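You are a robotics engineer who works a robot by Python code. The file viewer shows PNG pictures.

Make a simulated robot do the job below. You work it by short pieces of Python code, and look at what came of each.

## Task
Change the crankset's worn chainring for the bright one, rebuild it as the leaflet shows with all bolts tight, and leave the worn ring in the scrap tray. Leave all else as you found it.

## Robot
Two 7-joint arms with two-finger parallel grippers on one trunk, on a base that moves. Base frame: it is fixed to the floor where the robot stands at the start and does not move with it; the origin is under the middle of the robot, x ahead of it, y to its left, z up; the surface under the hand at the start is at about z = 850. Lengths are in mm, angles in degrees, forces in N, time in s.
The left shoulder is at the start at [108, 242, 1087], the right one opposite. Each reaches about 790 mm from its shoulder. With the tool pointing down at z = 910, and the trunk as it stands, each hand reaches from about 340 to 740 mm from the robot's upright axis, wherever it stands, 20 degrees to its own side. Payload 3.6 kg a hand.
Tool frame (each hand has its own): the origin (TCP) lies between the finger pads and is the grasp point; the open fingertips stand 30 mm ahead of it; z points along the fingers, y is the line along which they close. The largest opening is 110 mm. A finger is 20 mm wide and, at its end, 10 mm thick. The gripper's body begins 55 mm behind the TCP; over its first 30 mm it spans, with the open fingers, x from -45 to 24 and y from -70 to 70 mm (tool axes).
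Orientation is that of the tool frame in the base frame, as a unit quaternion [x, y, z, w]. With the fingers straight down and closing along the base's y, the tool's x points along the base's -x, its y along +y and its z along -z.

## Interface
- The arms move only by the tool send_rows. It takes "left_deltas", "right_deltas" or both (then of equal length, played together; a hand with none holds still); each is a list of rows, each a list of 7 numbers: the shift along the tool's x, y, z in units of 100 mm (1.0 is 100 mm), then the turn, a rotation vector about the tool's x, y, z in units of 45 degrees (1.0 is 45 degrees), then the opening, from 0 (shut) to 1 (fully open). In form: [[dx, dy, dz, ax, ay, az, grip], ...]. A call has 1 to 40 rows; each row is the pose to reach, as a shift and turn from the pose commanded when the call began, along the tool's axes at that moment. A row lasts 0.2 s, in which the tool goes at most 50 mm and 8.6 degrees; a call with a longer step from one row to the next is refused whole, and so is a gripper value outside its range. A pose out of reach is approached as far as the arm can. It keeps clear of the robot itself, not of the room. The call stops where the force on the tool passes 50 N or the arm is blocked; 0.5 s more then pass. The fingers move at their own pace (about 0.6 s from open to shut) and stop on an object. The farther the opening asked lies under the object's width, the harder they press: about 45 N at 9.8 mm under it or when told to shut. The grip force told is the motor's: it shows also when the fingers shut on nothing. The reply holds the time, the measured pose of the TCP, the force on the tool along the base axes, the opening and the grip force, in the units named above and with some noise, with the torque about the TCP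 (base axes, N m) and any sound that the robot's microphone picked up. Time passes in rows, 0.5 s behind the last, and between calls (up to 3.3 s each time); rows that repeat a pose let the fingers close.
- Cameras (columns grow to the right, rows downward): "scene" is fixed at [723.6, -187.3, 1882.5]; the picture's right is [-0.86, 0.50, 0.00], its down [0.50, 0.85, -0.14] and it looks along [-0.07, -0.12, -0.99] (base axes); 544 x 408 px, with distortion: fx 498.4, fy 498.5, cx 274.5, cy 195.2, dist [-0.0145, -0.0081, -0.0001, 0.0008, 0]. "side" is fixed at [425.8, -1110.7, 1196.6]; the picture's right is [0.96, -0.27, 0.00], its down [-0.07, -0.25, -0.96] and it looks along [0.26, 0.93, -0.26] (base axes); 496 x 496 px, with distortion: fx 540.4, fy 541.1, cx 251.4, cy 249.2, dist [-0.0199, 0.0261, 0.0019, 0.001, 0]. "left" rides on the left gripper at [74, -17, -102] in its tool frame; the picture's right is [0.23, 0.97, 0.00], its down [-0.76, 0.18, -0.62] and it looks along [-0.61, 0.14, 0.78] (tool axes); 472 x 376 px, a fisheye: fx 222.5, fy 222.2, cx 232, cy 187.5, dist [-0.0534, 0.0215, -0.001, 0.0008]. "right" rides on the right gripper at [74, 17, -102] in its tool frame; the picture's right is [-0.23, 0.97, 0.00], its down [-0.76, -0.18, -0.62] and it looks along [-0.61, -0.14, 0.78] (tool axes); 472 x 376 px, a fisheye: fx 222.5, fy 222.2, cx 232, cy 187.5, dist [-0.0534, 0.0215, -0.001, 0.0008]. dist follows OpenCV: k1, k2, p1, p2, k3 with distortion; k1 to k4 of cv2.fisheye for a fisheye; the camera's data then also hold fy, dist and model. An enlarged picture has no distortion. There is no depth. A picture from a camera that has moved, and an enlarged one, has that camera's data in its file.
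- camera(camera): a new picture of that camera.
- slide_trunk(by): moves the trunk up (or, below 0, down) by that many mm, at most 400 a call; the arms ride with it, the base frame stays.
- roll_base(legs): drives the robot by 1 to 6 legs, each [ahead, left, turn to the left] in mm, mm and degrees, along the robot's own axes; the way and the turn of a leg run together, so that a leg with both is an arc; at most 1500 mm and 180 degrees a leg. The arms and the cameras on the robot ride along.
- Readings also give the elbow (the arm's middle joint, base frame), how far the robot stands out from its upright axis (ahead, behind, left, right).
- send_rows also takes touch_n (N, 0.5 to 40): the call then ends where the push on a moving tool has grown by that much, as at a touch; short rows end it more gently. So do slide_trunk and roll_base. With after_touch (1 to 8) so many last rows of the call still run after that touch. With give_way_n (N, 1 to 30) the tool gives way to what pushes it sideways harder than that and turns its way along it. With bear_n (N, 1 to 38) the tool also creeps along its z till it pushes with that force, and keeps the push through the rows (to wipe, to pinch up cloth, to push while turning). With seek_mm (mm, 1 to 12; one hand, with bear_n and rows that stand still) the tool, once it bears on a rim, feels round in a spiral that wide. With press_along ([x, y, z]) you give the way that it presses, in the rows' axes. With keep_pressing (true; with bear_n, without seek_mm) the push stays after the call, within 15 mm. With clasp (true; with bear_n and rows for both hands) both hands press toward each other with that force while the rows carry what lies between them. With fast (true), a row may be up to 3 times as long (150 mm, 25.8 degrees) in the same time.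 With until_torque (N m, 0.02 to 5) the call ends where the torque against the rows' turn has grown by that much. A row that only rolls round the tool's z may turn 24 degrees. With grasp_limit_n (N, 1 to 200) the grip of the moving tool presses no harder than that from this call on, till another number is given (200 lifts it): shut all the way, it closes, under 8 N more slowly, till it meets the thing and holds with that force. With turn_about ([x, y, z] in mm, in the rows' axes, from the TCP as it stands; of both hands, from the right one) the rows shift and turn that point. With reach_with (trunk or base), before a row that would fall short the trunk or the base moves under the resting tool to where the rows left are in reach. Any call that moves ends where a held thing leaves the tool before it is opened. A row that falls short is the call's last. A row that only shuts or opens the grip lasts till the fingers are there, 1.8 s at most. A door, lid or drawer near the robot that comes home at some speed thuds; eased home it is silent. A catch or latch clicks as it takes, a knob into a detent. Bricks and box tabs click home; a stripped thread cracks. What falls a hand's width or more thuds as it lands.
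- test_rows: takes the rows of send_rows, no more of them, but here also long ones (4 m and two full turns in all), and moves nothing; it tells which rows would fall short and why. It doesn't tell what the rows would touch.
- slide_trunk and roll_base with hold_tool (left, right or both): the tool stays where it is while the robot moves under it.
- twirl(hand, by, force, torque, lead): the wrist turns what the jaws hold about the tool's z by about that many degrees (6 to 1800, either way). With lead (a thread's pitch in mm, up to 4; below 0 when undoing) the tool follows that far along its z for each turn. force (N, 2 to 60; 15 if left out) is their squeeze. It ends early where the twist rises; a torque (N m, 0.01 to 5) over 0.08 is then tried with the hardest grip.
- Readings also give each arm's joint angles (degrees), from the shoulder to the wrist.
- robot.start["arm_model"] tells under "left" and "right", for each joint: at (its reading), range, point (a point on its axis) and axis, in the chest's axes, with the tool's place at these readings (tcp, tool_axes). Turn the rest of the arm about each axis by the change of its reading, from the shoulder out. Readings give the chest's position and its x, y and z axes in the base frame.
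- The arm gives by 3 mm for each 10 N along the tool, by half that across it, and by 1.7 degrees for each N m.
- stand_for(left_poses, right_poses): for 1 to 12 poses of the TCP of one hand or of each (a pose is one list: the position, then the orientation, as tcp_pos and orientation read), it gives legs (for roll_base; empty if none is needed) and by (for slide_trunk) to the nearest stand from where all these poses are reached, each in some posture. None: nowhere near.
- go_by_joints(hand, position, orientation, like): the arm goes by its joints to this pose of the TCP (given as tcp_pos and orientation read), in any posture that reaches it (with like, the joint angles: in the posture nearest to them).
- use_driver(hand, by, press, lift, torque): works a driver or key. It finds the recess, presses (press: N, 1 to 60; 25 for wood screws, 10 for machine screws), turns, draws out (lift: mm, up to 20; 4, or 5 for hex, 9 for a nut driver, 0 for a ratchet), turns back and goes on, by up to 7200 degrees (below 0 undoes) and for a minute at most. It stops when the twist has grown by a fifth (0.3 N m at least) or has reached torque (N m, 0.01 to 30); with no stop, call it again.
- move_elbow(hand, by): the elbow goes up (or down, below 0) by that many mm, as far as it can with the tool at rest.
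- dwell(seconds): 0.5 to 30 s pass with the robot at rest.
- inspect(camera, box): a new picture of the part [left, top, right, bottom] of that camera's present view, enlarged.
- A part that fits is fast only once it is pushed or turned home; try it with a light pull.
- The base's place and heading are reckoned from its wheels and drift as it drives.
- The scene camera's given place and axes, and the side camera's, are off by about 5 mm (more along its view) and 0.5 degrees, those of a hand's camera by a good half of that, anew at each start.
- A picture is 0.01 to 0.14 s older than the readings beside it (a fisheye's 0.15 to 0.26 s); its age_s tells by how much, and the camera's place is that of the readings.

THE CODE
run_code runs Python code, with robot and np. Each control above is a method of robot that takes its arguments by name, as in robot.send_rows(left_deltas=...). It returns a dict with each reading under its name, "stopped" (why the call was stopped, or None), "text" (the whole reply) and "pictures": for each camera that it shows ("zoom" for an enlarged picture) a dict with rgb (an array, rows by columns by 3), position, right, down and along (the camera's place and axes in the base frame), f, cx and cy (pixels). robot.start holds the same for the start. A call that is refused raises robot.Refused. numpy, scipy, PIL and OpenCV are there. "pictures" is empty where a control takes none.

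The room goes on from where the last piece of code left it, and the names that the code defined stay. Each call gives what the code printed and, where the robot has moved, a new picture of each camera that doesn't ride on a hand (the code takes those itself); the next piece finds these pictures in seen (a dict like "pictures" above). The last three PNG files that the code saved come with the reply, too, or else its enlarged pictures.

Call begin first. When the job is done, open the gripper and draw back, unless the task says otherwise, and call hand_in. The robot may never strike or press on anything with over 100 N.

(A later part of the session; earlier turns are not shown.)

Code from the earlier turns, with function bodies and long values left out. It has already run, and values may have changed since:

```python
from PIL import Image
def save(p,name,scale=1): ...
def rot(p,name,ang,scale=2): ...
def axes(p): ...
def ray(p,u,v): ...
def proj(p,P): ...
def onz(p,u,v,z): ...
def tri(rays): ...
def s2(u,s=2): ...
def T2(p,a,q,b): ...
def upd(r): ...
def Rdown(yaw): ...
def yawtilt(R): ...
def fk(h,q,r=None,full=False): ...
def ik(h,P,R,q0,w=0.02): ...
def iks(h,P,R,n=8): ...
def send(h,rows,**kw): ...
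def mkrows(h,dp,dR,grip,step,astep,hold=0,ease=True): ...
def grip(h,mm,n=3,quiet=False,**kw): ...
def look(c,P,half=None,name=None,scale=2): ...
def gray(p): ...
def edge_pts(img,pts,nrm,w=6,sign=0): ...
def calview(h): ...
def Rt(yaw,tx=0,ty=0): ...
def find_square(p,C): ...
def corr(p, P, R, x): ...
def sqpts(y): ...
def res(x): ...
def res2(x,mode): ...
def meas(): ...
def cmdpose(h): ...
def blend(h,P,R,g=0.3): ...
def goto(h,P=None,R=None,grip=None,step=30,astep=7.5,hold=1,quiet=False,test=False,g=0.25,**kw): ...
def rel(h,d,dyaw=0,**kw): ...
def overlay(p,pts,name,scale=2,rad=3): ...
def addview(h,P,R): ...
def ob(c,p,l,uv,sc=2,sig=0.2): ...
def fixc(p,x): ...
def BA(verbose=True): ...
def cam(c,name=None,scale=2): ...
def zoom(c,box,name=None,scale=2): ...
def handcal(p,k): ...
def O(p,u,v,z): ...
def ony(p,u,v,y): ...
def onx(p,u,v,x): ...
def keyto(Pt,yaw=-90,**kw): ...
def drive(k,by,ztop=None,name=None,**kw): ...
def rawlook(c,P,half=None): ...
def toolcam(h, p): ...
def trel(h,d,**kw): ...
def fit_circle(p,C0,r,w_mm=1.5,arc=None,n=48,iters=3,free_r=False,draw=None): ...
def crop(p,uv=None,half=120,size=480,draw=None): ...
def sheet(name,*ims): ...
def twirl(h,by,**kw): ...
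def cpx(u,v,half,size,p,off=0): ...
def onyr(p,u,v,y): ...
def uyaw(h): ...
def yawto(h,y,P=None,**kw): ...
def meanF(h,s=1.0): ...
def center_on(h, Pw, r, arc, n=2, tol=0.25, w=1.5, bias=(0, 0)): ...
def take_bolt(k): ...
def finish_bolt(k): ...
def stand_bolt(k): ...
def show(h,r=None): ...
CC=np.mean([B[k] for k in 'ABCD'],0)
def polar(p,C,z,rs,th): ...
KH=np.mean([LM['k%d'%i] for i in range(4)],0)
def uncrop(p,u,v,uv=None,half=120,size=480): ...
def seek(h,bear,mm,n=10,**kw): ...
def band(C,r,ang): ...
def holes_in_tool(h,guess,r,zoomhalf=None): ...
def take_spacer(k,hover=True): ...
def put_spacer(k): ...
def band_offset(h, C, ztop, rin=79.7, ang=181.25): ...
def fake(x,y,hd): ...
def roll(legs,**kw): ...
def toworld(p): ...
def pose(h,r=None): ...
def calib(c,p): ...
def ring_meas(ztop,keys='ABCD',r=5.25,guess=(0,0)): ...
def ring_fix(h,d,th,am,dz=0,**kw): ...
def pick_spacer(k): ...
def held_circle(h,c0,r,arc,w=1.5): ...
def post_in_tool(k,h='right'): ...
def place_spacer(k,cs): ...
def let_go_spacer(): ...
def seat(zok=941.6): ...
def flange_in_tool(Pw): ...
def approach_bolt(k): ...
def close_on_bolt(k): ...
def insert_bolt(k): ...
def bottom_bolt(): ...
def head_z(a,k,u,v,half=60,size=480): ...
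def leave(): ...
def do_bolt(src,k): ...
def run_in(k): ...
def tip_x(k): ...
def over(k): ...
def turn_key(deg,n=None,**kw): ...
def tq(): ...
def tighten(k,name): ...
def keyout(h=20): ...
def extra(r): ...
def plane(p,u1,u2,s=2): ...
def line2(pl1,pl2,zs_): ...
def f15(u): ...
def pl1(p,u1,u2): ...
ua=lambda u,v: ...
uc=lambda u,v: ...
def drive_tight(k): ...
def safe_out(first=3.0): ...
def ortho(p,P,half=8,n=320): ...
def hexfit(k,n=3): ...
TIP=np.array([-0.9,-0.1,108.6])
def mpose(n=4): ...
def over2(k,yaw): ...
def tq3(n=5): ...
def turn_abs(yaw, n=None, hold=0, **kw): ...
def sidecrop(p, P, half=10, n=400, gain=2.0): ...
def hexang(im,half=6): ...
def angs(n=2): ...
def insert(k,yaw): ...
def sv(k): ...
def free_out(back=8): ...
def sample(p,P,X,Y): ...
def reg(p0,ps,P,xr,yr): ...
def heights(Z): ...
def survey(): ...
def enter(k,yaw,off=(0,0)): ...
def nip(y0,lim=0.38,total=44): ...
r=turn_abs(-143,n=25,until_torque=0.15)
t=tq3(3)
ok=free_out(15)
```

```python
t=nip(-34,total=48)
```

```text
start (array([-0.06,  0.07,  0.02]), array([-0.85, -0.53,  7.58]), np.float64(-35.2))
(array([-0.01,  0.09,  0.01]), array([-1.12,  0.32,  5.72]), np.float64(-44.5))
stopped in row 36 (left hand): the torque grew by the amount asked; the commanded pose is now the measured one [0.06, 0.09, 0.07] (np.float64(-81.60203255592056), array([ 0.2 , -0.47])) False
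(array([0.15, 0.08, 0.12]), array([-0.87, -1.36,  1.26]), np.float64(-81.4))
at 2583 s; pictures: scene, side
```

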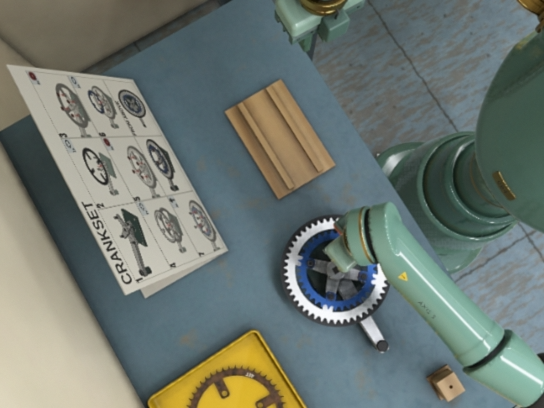

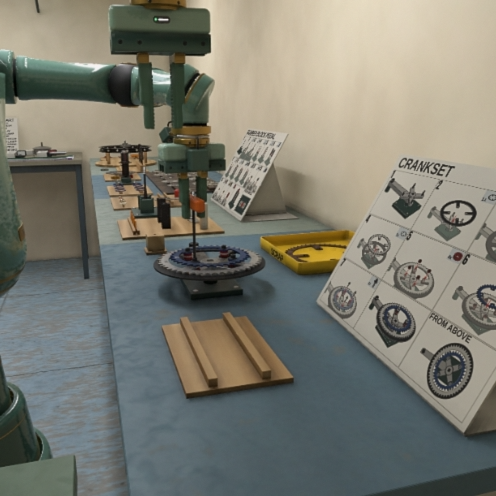

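```python
ok=free_out(15); print(ok)
if ok: d=enter('B',-70,(-0.7,0.3))
```

```text
back to (array([ 0.09, -0.02,  0.18]), array([-2.04, -0.86,  1.12]), np.float64(-66.1))
  back to (array([0.08, 0.14, 0.19]), array([-0.91, -1.07,  1.49]), np.float64(-61.6))
  back to (array([0.03, 0.07, 0.05]), array([-0.55,  0.02,  1.52]), np.float64(-56.7))
L t=2591 p=[ 580.98 -158.37 1028.8 ] yaw=-56.66 tilt=[-0.58 -0.6 ] F=[-1.5  0.6 -2. ] T=[0.01 0.09 0.02] gap=17.2 gf=44.1 j=[95, 2, -97, 80, 122, -99, 52] STOP=stopped in row 6 (left hand): the force on the tool changed by as much as was asked
False
at 2591 s; pictures: scene, side
```

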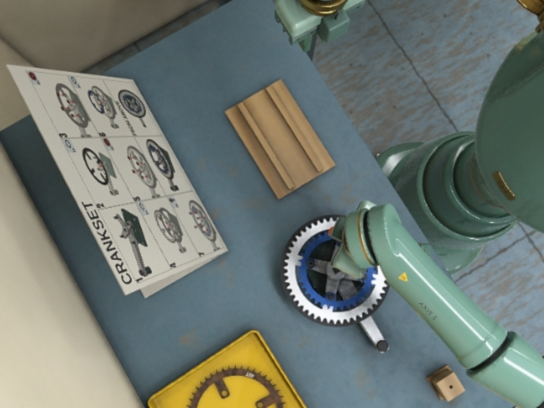

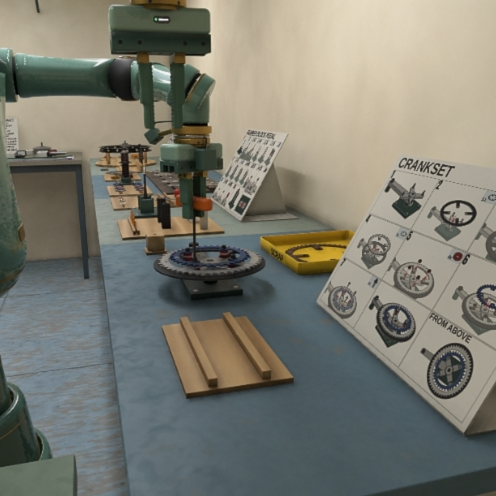

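```python
r=turn_abs(-50,n=2,hold=1); print(tq3(3))
r=turn_abs(-50,n=2,hold=5,bear_n=8); print(tq3(2))
r=turn_abs(-72,n=15,until_torque=0.34); print(r['stopped'],r['left_torque'],yawtilt(pose('left')[1]),'crack' in r['text'])
print(tq3(3))
```

```text
(array([ 0.04,  0.06, -0.01]), array([-0.56,  0.13, -0.76]), np.float64(-50.1))
(array([0.14, 0.14, 0.01]), array([-1.34,  1.19,  8.  ]), np.float64(-49.9))
stopped in row 10 (left hand): the torque grew by the amount asked; the commanded pose is now the measured one [0.09, 0.06, 0.1] (np.float64(-61.7931676195097), array([-0.02, -0.26])) False
(array([0.08, 0.01, 0.16]), array([-1.12,  0.06,  1.16]), np.float64(-61.6))
at 2601 s; pictures: scene, side
```

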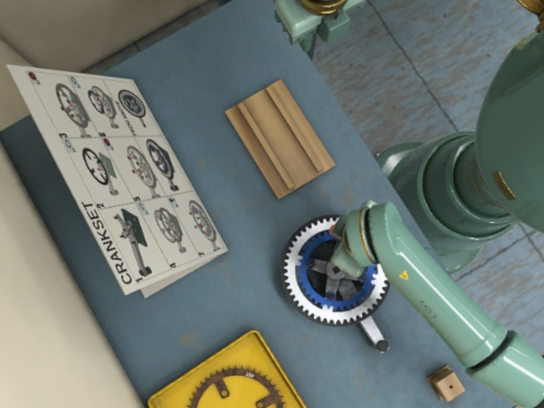

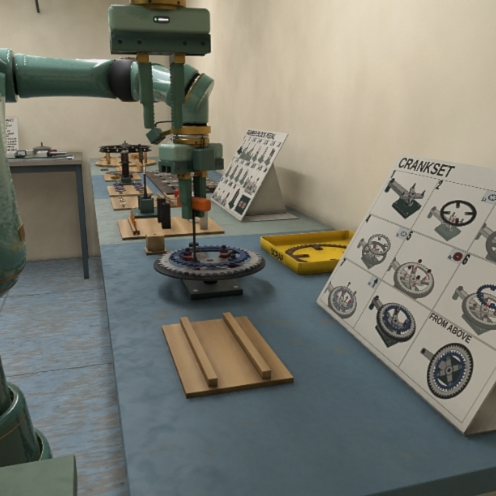

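```python
ok=free_out(15); print(ok)
if ok: d=enter('B',-70,(-0.7,0.3))
```

```text
back to (array([0.02, 0.07, 0.01]), array([-0.65,  0.32,  1.08]), np.float64(-47.0))
L t=2606 p=[ 579.68 -157.67 1036.  ] yaw=-46.97 tilt=[ 0.07 -0.41] F=[-0.9 -0.6 -0.1] T=[-0.03 -0.02  0.01] gap=17.2 gf=44.5 j=[97, 1, -98, 81, 123, -98, 62]
True
   >> the left tool went since the first touch: [0.7, 0.3, 0.0]
L t=2628 p=[ 580.03  -84.67 1028.2 ] yaw=-71.24 tilt=[-0.45 -0.24] F=[-2.4  0.5  7.3] T=[-0.04  0.23  0.03] gap=17.2 gf=44.0 j=[94, 14, -96, 92, 121, -101, 38]
[ 0.09  0.79 -4.2 ] (array([-0.06,  0.27, -0.02]), array([-2.72, -0.43,  6.04]), np.float64(-71.5))
at 2631 s; pictures: scene, side, o.png
```

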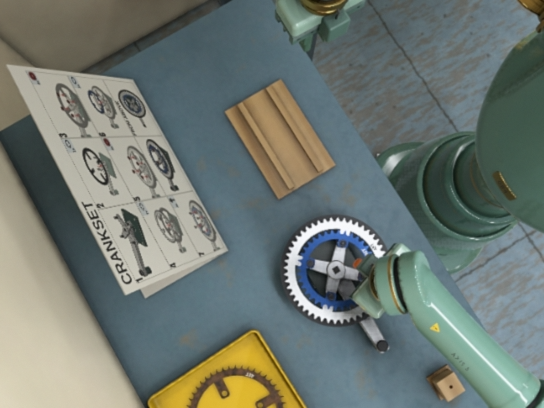

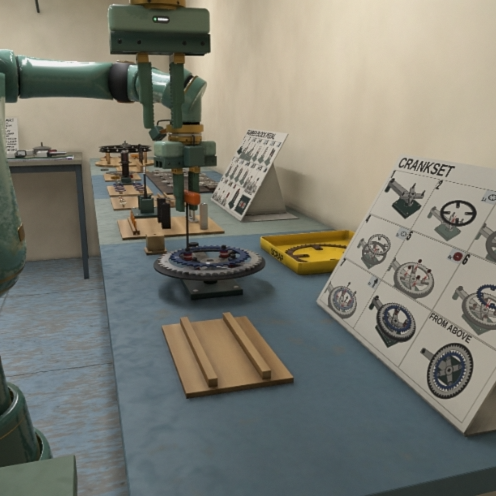

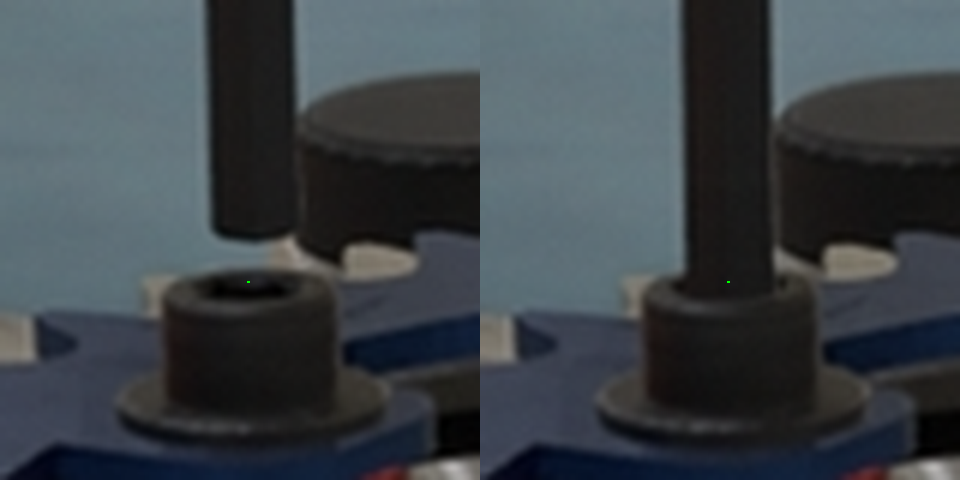

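```python
t=nip(-70,lim=0.35,total=36)
```

```text
start (array([-0.1 ,  0.2 , -0.01]), array([-1.68, -0.45,  5.71]), np.float64(-70.2))
(array([0.04, 0.17, 0.04]), array([-2.41,  0.34,  6.08]), np.float64(-81.9))
stopped in row 7 (left hand): the torque grew by the amount asked; the commanded pose is now the measured one [0.04, -0.05, 0.14] (np.float64(-86.79760935869628), array([ 0.1 , -0.56])) False
(array([0.03, 0.02, 0.18]), array([-1.45, -0.  ,  0.95]), np.float64(-86.6))
at 2641 s; pictures: scene, side
```

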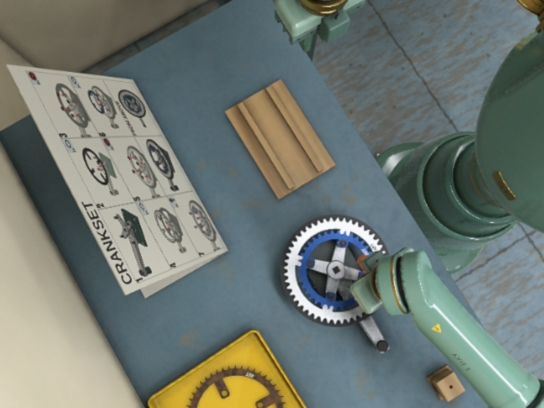

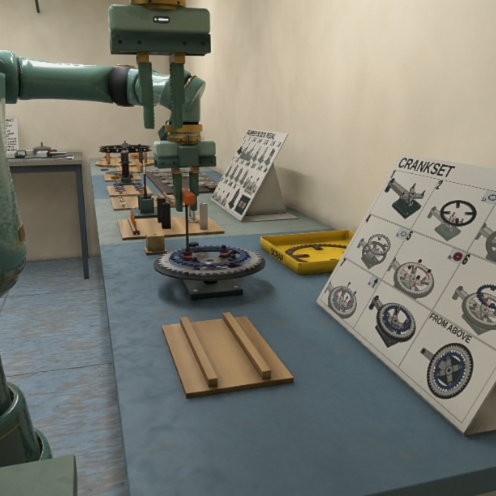

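```python
ok=free_out(14); print(ok)
if ok:
    _=survey()
    keyto(KH+[0,0,60],-88.4,step=20,quiet=True); keyto(KH+[0,0,28],-88.4,hold=2,quiet=True); keyto(KH+[0,0,4],-88.4,hold=2,step=10)
    a=look('side',KH+[0,0,10]); b=look('scene',KH)
    p,R=mpose(); T=p+R.apply(TIP); print(T-KH)
    sheet('t.png',crop(a,proj(a,KH),half=50,size=500,draw=[proj(a,KH),proj(a,T)]),crop(b,proj(b,KH),half=50,size=500,draw=[proj(b,KH),proj(b,T)]))
```

```text
back to (array([-0.11,  0.13,  0.  ]), array([-1.08, -0.92,  0.72]), np.float64(-73.0))
L t=2646 p=[ 581.03  -86.47 1035.6 ] yaw=-72.95 tilt=[-0.02 -0.41] F=[-0.5  0.4  0. ] T=[0.04 0.04 0.02] gap=17.2 gf=44.6 j=[95, 15, -95, 93, 121, -101, 36]
True
L t=2649 p=[ 580.63  -84.67 1051.9 ] yaw=-89.96 tilt=[ 0.08 -0.08] F=[-0.3 -0.1  0.2] T=[-0.01 -0.02  0.02] gap=17.2 gf=44.2 j=[95, 15, -92, 93, 123, -106, 22]
{'A': (np.float64(15.2), np.float64(-38.8)), 'B': (np.float64(50.0), np.float64(-34.6)), 'C': (np.float64(6.4), np.float64(-25.1)), 'D': (np.float64(19.7), np.float64(-30.2))}
hub (array([-0.01,  0.17,  0.94]), np.float64(0.0))
pedal (array([-0.03,  0.05,  0.93]), np.float64(0.0))
A top (array([-0.06,  0.17,  0.96]), np.float64(0.0)) flange (array([0.16, 0.16, 0.98]), np.float64(0.001))
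B top (array([0.16, 0.21, 0.94]), np.float64(0.002)) flange (array([0.11, 0.18, 0.98]), np.float64(0.001))
C top (array([0.02, 0.15, 0.99]), np.float64(0.0)) flange (array([-0.05,  0.17,  0.97]), np.float64(0.0))
D top (array([-0.18,  0.15,  0.97]), np.float64(0.001)) flange (array([-0.05,  0.17,  0.96]), np.float64(0.001))
L t=2657 p=[ 539.95  177.57 1006.2 ] yaw=-88.58 tilt=[0.24 0.08] F=[-0.4  0.3 -0.9] T=[-0.01 -0.01  0.02] gap=17.2 gf=43.8 j=[86, 61, -91, 117, 113, -101, -1]
[0.23 0.53 3.81]
at 2659 s; pictures: scene, side, o.png, t.png
```

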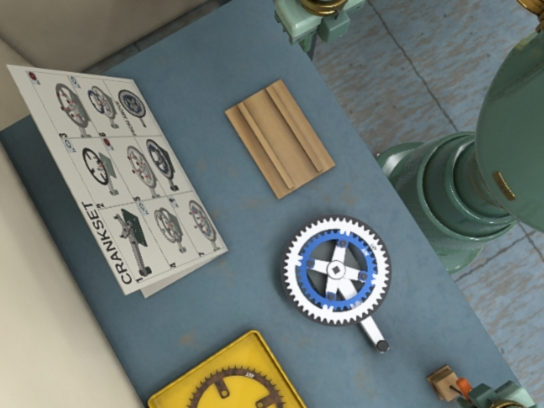

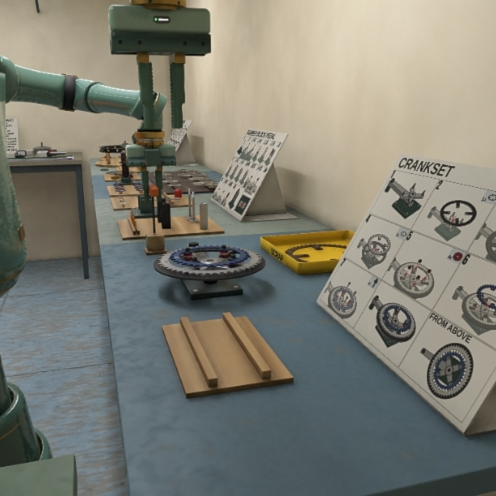

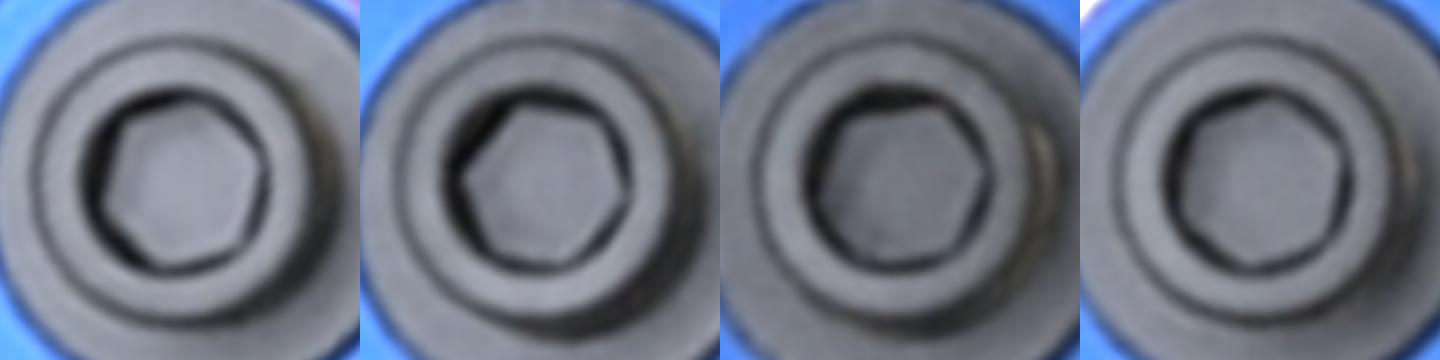

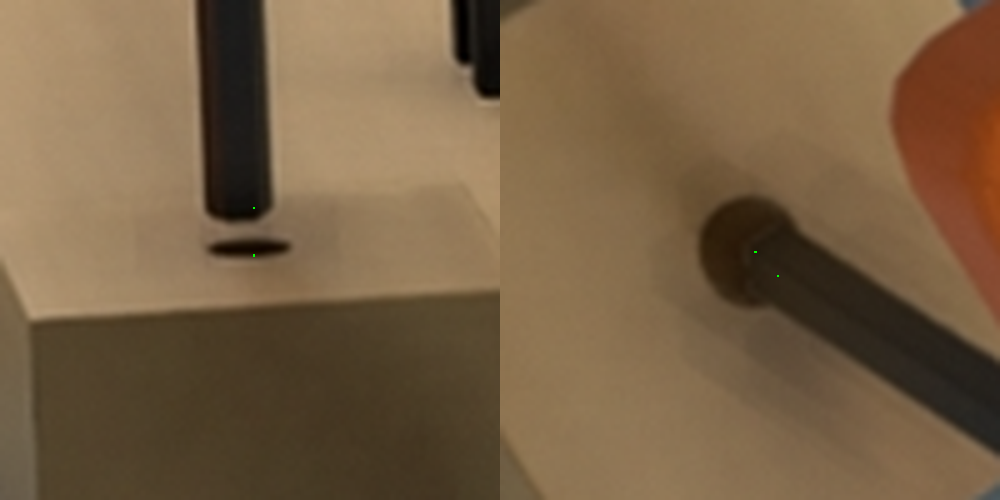

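```python
rel('left',[1.0,-0.6,0],step=0.4,hold=2,quiet=True)
r=rel('left',[0,0,-12],step=0.7,touch_n=2.5,hold=0)
p,R=mpose(2); T=p+R.apply(TIP); print(T-KH)
if not r['stopped']:
    r=rel('left',[0,0,-32],step=1.5,touch_n=3,hold=0)
    p,R=mpose(2); T=p+R.apply(TIP); print(p,T-KH,tq3(2))
a=look('side',KH+[0,0,40]); sheet('t.png',a['rgb'])
```

```text
L t=2665 p=[540.95 177.07 994.3 ] yaw=-88.58 tilt=[0.24 0.08] F=[ 0.1  0.  -0.4] T=[ 0.03 -0.03  0.  ] gap=17.2 gf=44.5 j=[85, 61, -91, 116, 111, -100, -2]
[ 1.13  0.12 -8.11]
L t=2671 p=[541.84 176.16 965.9 ] yaw=-88.42 tilt=[0.16 0.16] F=[-0.6  1.4  1. ] T=[ 0.06  0.05 -0.02] gap=17.2 gf=44.3 j=[81, 60, -92, 115, 106, -96, -3] STOP=stopped in row 22 (left hand): the force on the tool changed by as much as was asked
[541.84 176.16 965.9 ] [  1.87  -0.63 -36.67] (array([0.06, 0.04, 0.01]), array([-0.52,  0.34,  1.1 ]), np.float64(-88.4))
at 2673 s; pictures: scene, side, t.png
```

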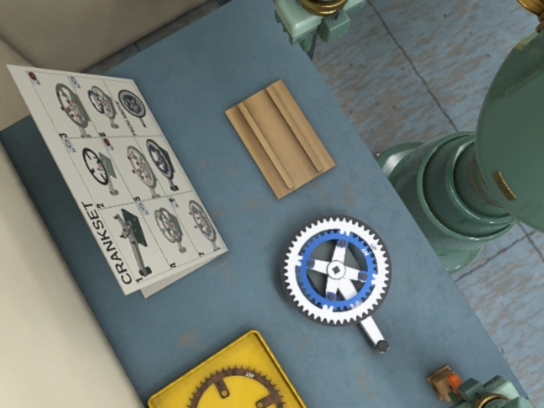

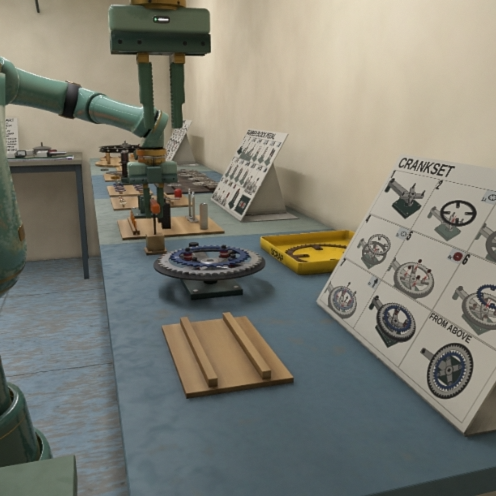

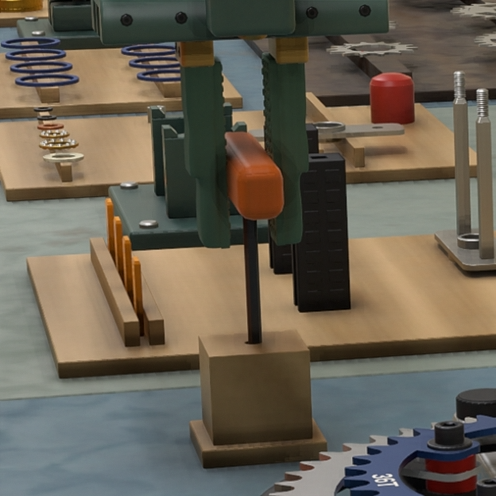

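```python
grip('left',45,4)
r=rel('left',[0,0,70],step=8,touch_n=4)
if not r['stopped']:
    goto('left',[500,330,1150],-88.4,step=25)
    grip('left',100,4); grip('right',100,4)
    show('left'); show('right')
    k1=look('side',KH+[0,0,40]); c1=look('side',np.r_[CC[:2],905.],half=65)
    sheet('o.png',k1['rgb'],c1['rgb'])
    c2=look('scene',np.r_[CC[:2],915.],half=90); k2=look('scene',KH+[0,0,30],half=60)
    sheet('t.png',np.array(Image.fromarray(c2['rgb']).resize((816,612))),np.array(Image.fromarray(k2['rgb']).resize((816,612))))
    s0=robot.start['pictures']; 
    Image.fromarray(np.vstack([np.hstack([s0['scene']['rgb'],cam('scene')['rgb']]),np.pad(np.hstack([s0['side']['rgb'],cam('side')['rgb']]),((0,0),(0,96),(0,0)))])).save('cmp.png')
```

```text
L t=2674 p=[540.84 175.17 964.5 ] yaw=-88.42 tilt=[0.16 0.16] F=[-0.6  0.6  0.4] T=[ 0.02 -0.01 -0.01] gap=45.0 gf=0.1 j=[81, 60, -92, 115, 106, -96, -3]
L t=2678 p=[ 541.05  177.67 1036.5 ] yaw=-88.42 tilt=[0.16 0.16] F=[-1.2 -0.5  0.1] T=[-0.02 -0.01  0.01] gap=45.0 gf=0.1 j=[90, 61, -90, 118, 119, -106, 1]
L t=2680 p=[ 500.58  330.21 1151.3 ] yaw=-88.42 tilt=[0.24 0.08] F=[-0.3  0.1  0.7] T=[-0.01 -0.03  0.  ] gap=45.0 gf=0.1 j=[104, 84, -83, 113, 144, -130, -11]
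L t=2681 p=[ 500.28  330.21 1150.4 ] yaw=-88.42 tilt=[0.08 0.08] F=[-0.2 -0.3  0. ] T=[-0.04  0.01  0.01] gap=100.1 gf=0.1 j=[104, 84, -83, 113, 144, -130, -11]
R t=2683 p=[ 497.76 -448.89 1198.2 ] yaw=89.80 tilt=[ 0.16 -0.16] F=[ 0.6 -0.2  0.1] T=[-0.02  0.   -0.01] gap=99.3 gf=0.0 j=[121, 73, -94, 119, 156, -133, 7]
L t=2683 p=[ 500.38  330.91 1150.9 ] yaw=-88.42 tilt=[0.08 0.08] F=[-0.3  0.3 -0.3] T=[0.02 0.02 0.02] gap=100.1 gf=0.1 j=[104, 84, -83, 113, 144, -130, -11]
R t=2683 p=[ 497.76 -448.89 1198.2 ] yaw=89.80 tilt=[ 0.16 -0.16] F=[ 0.6 -0.2  0.1] T=[-0.02  0.   -0.01] gap=99.3 gf=0.0 j=[121, 73, -94, 119, 156, -133, 7]
at 2683 s; pictures: scene, side, o.png, t.png, cmp.png
```

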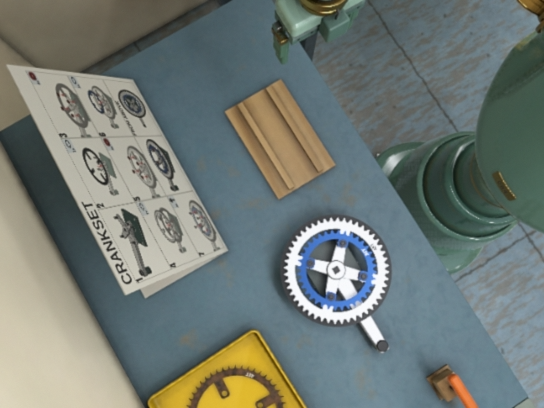

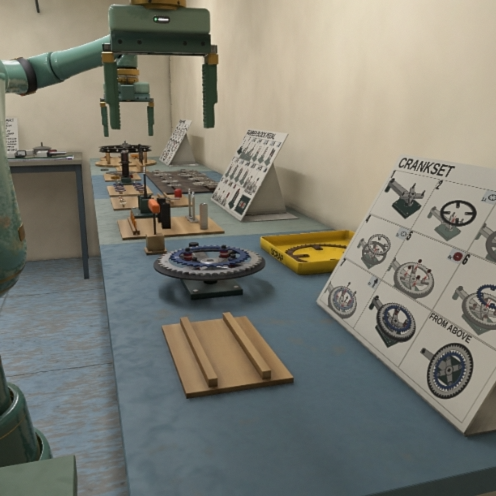

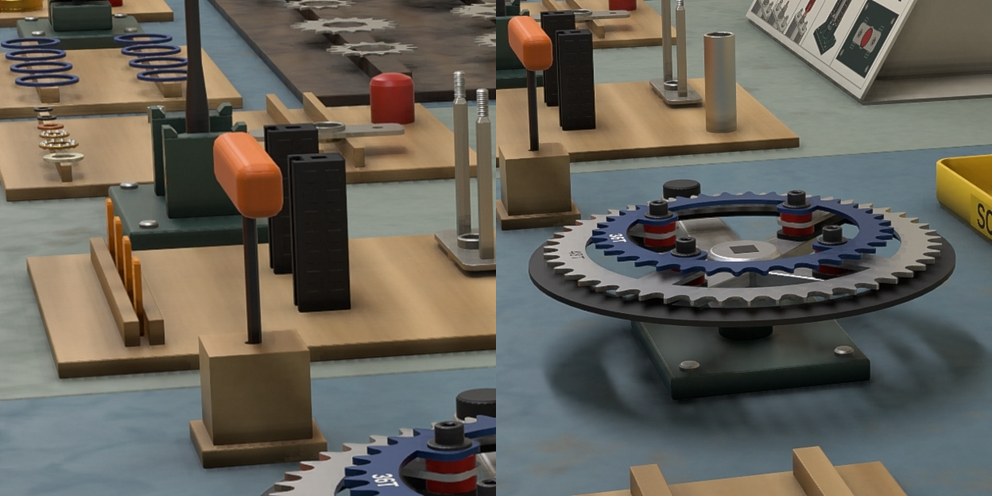

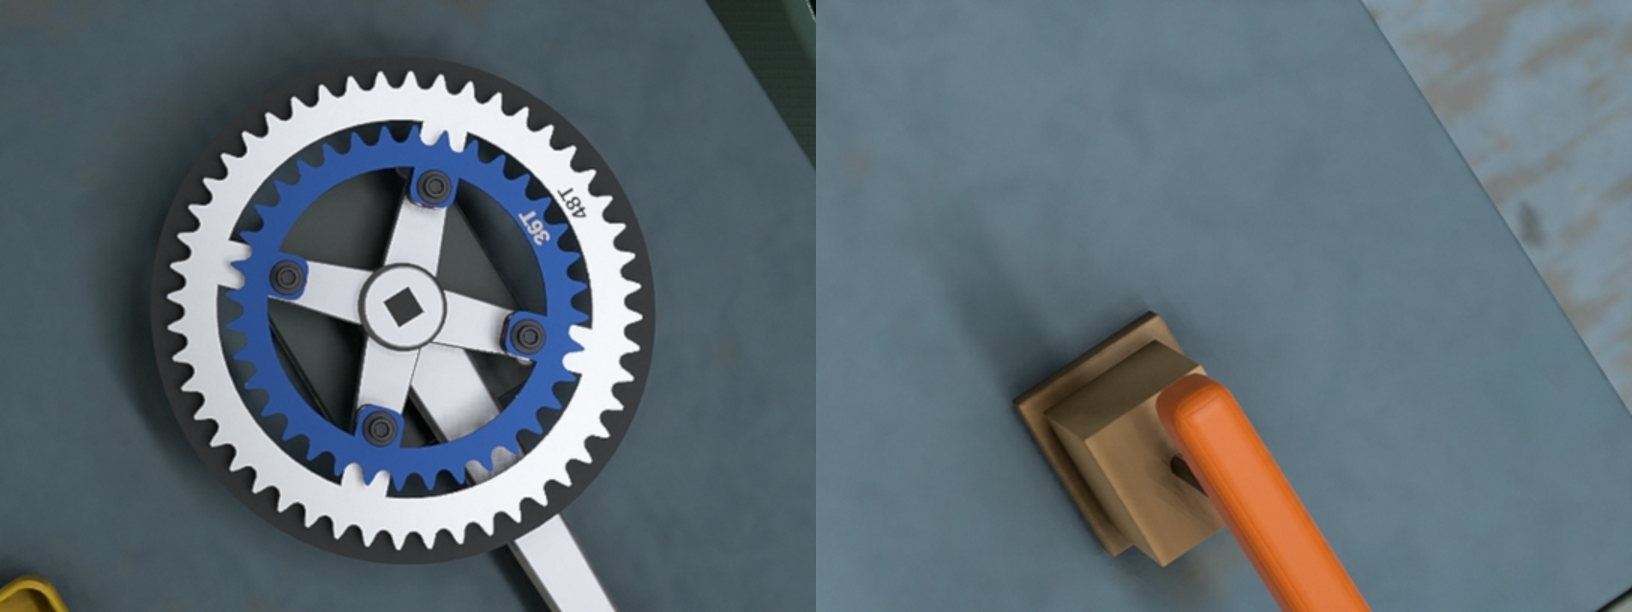

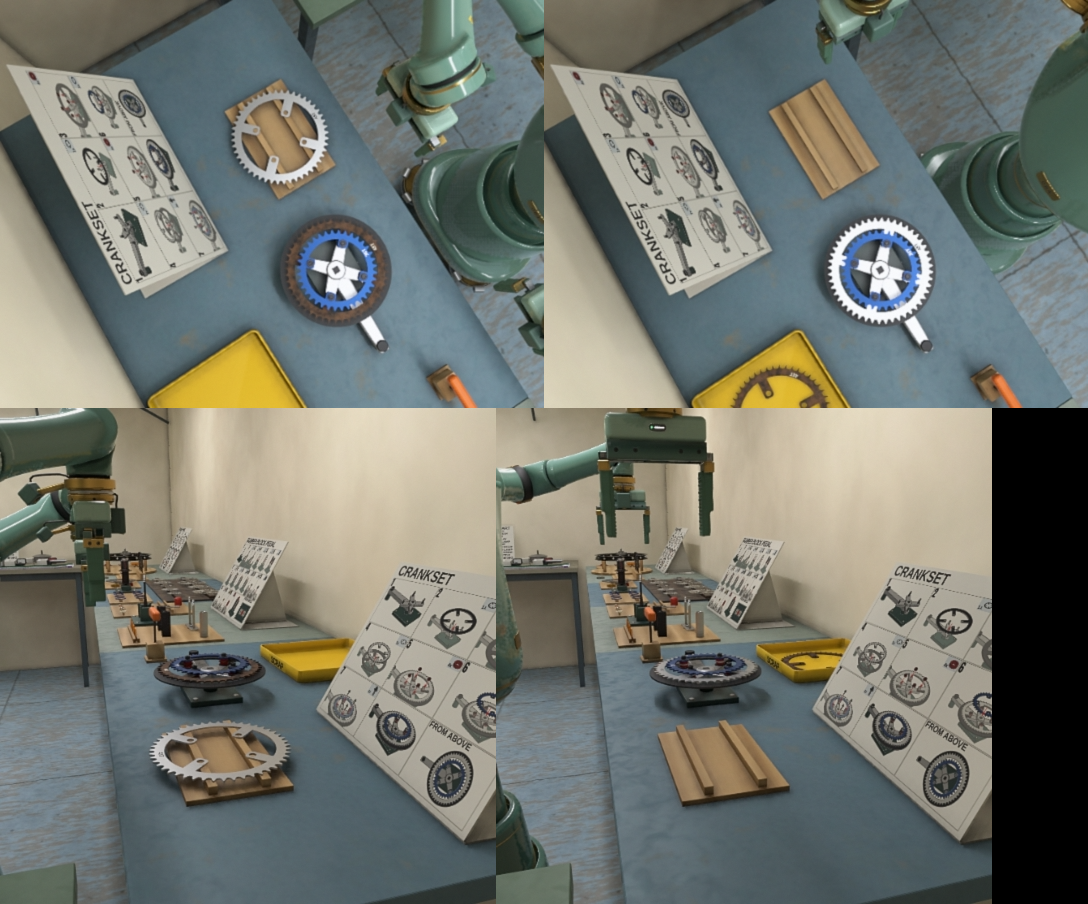

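```python
a=zoom('side',[405,315,495,405]); b=zoom('side',[355,280,445,370]); c=zoom('side',[255,200,360,305])
sheet('o.png',a['rgb'],b['rgb'],c['rgb'])
```

```text
at 2683 s; pictures: o.png
```

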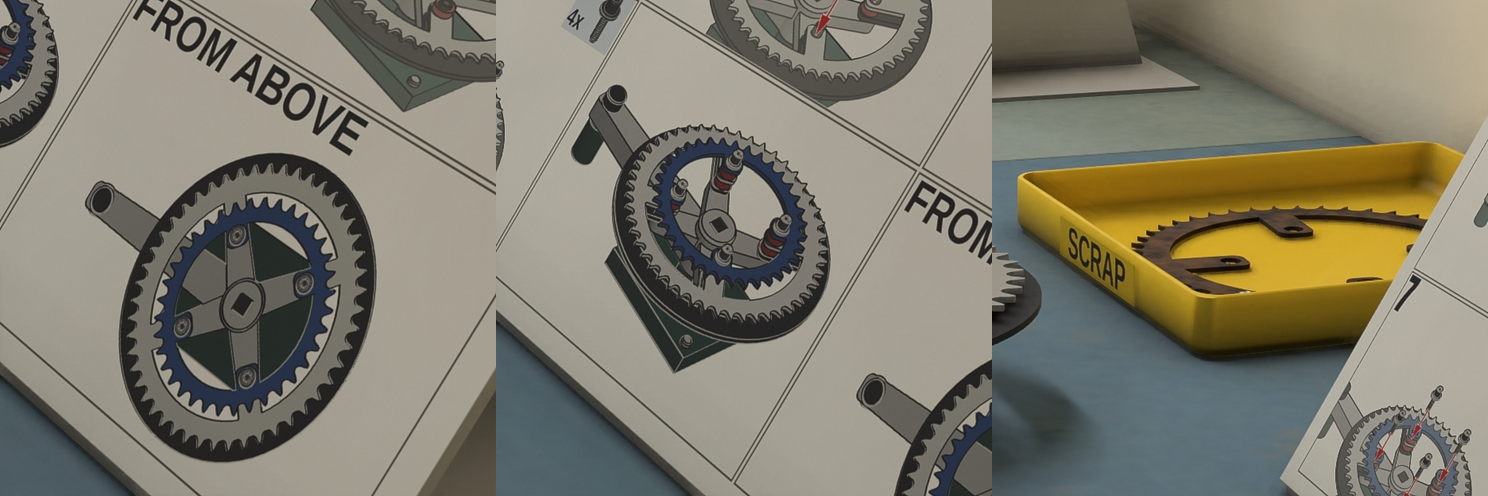

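Request:
hand_in()

```text
Handed in.
```

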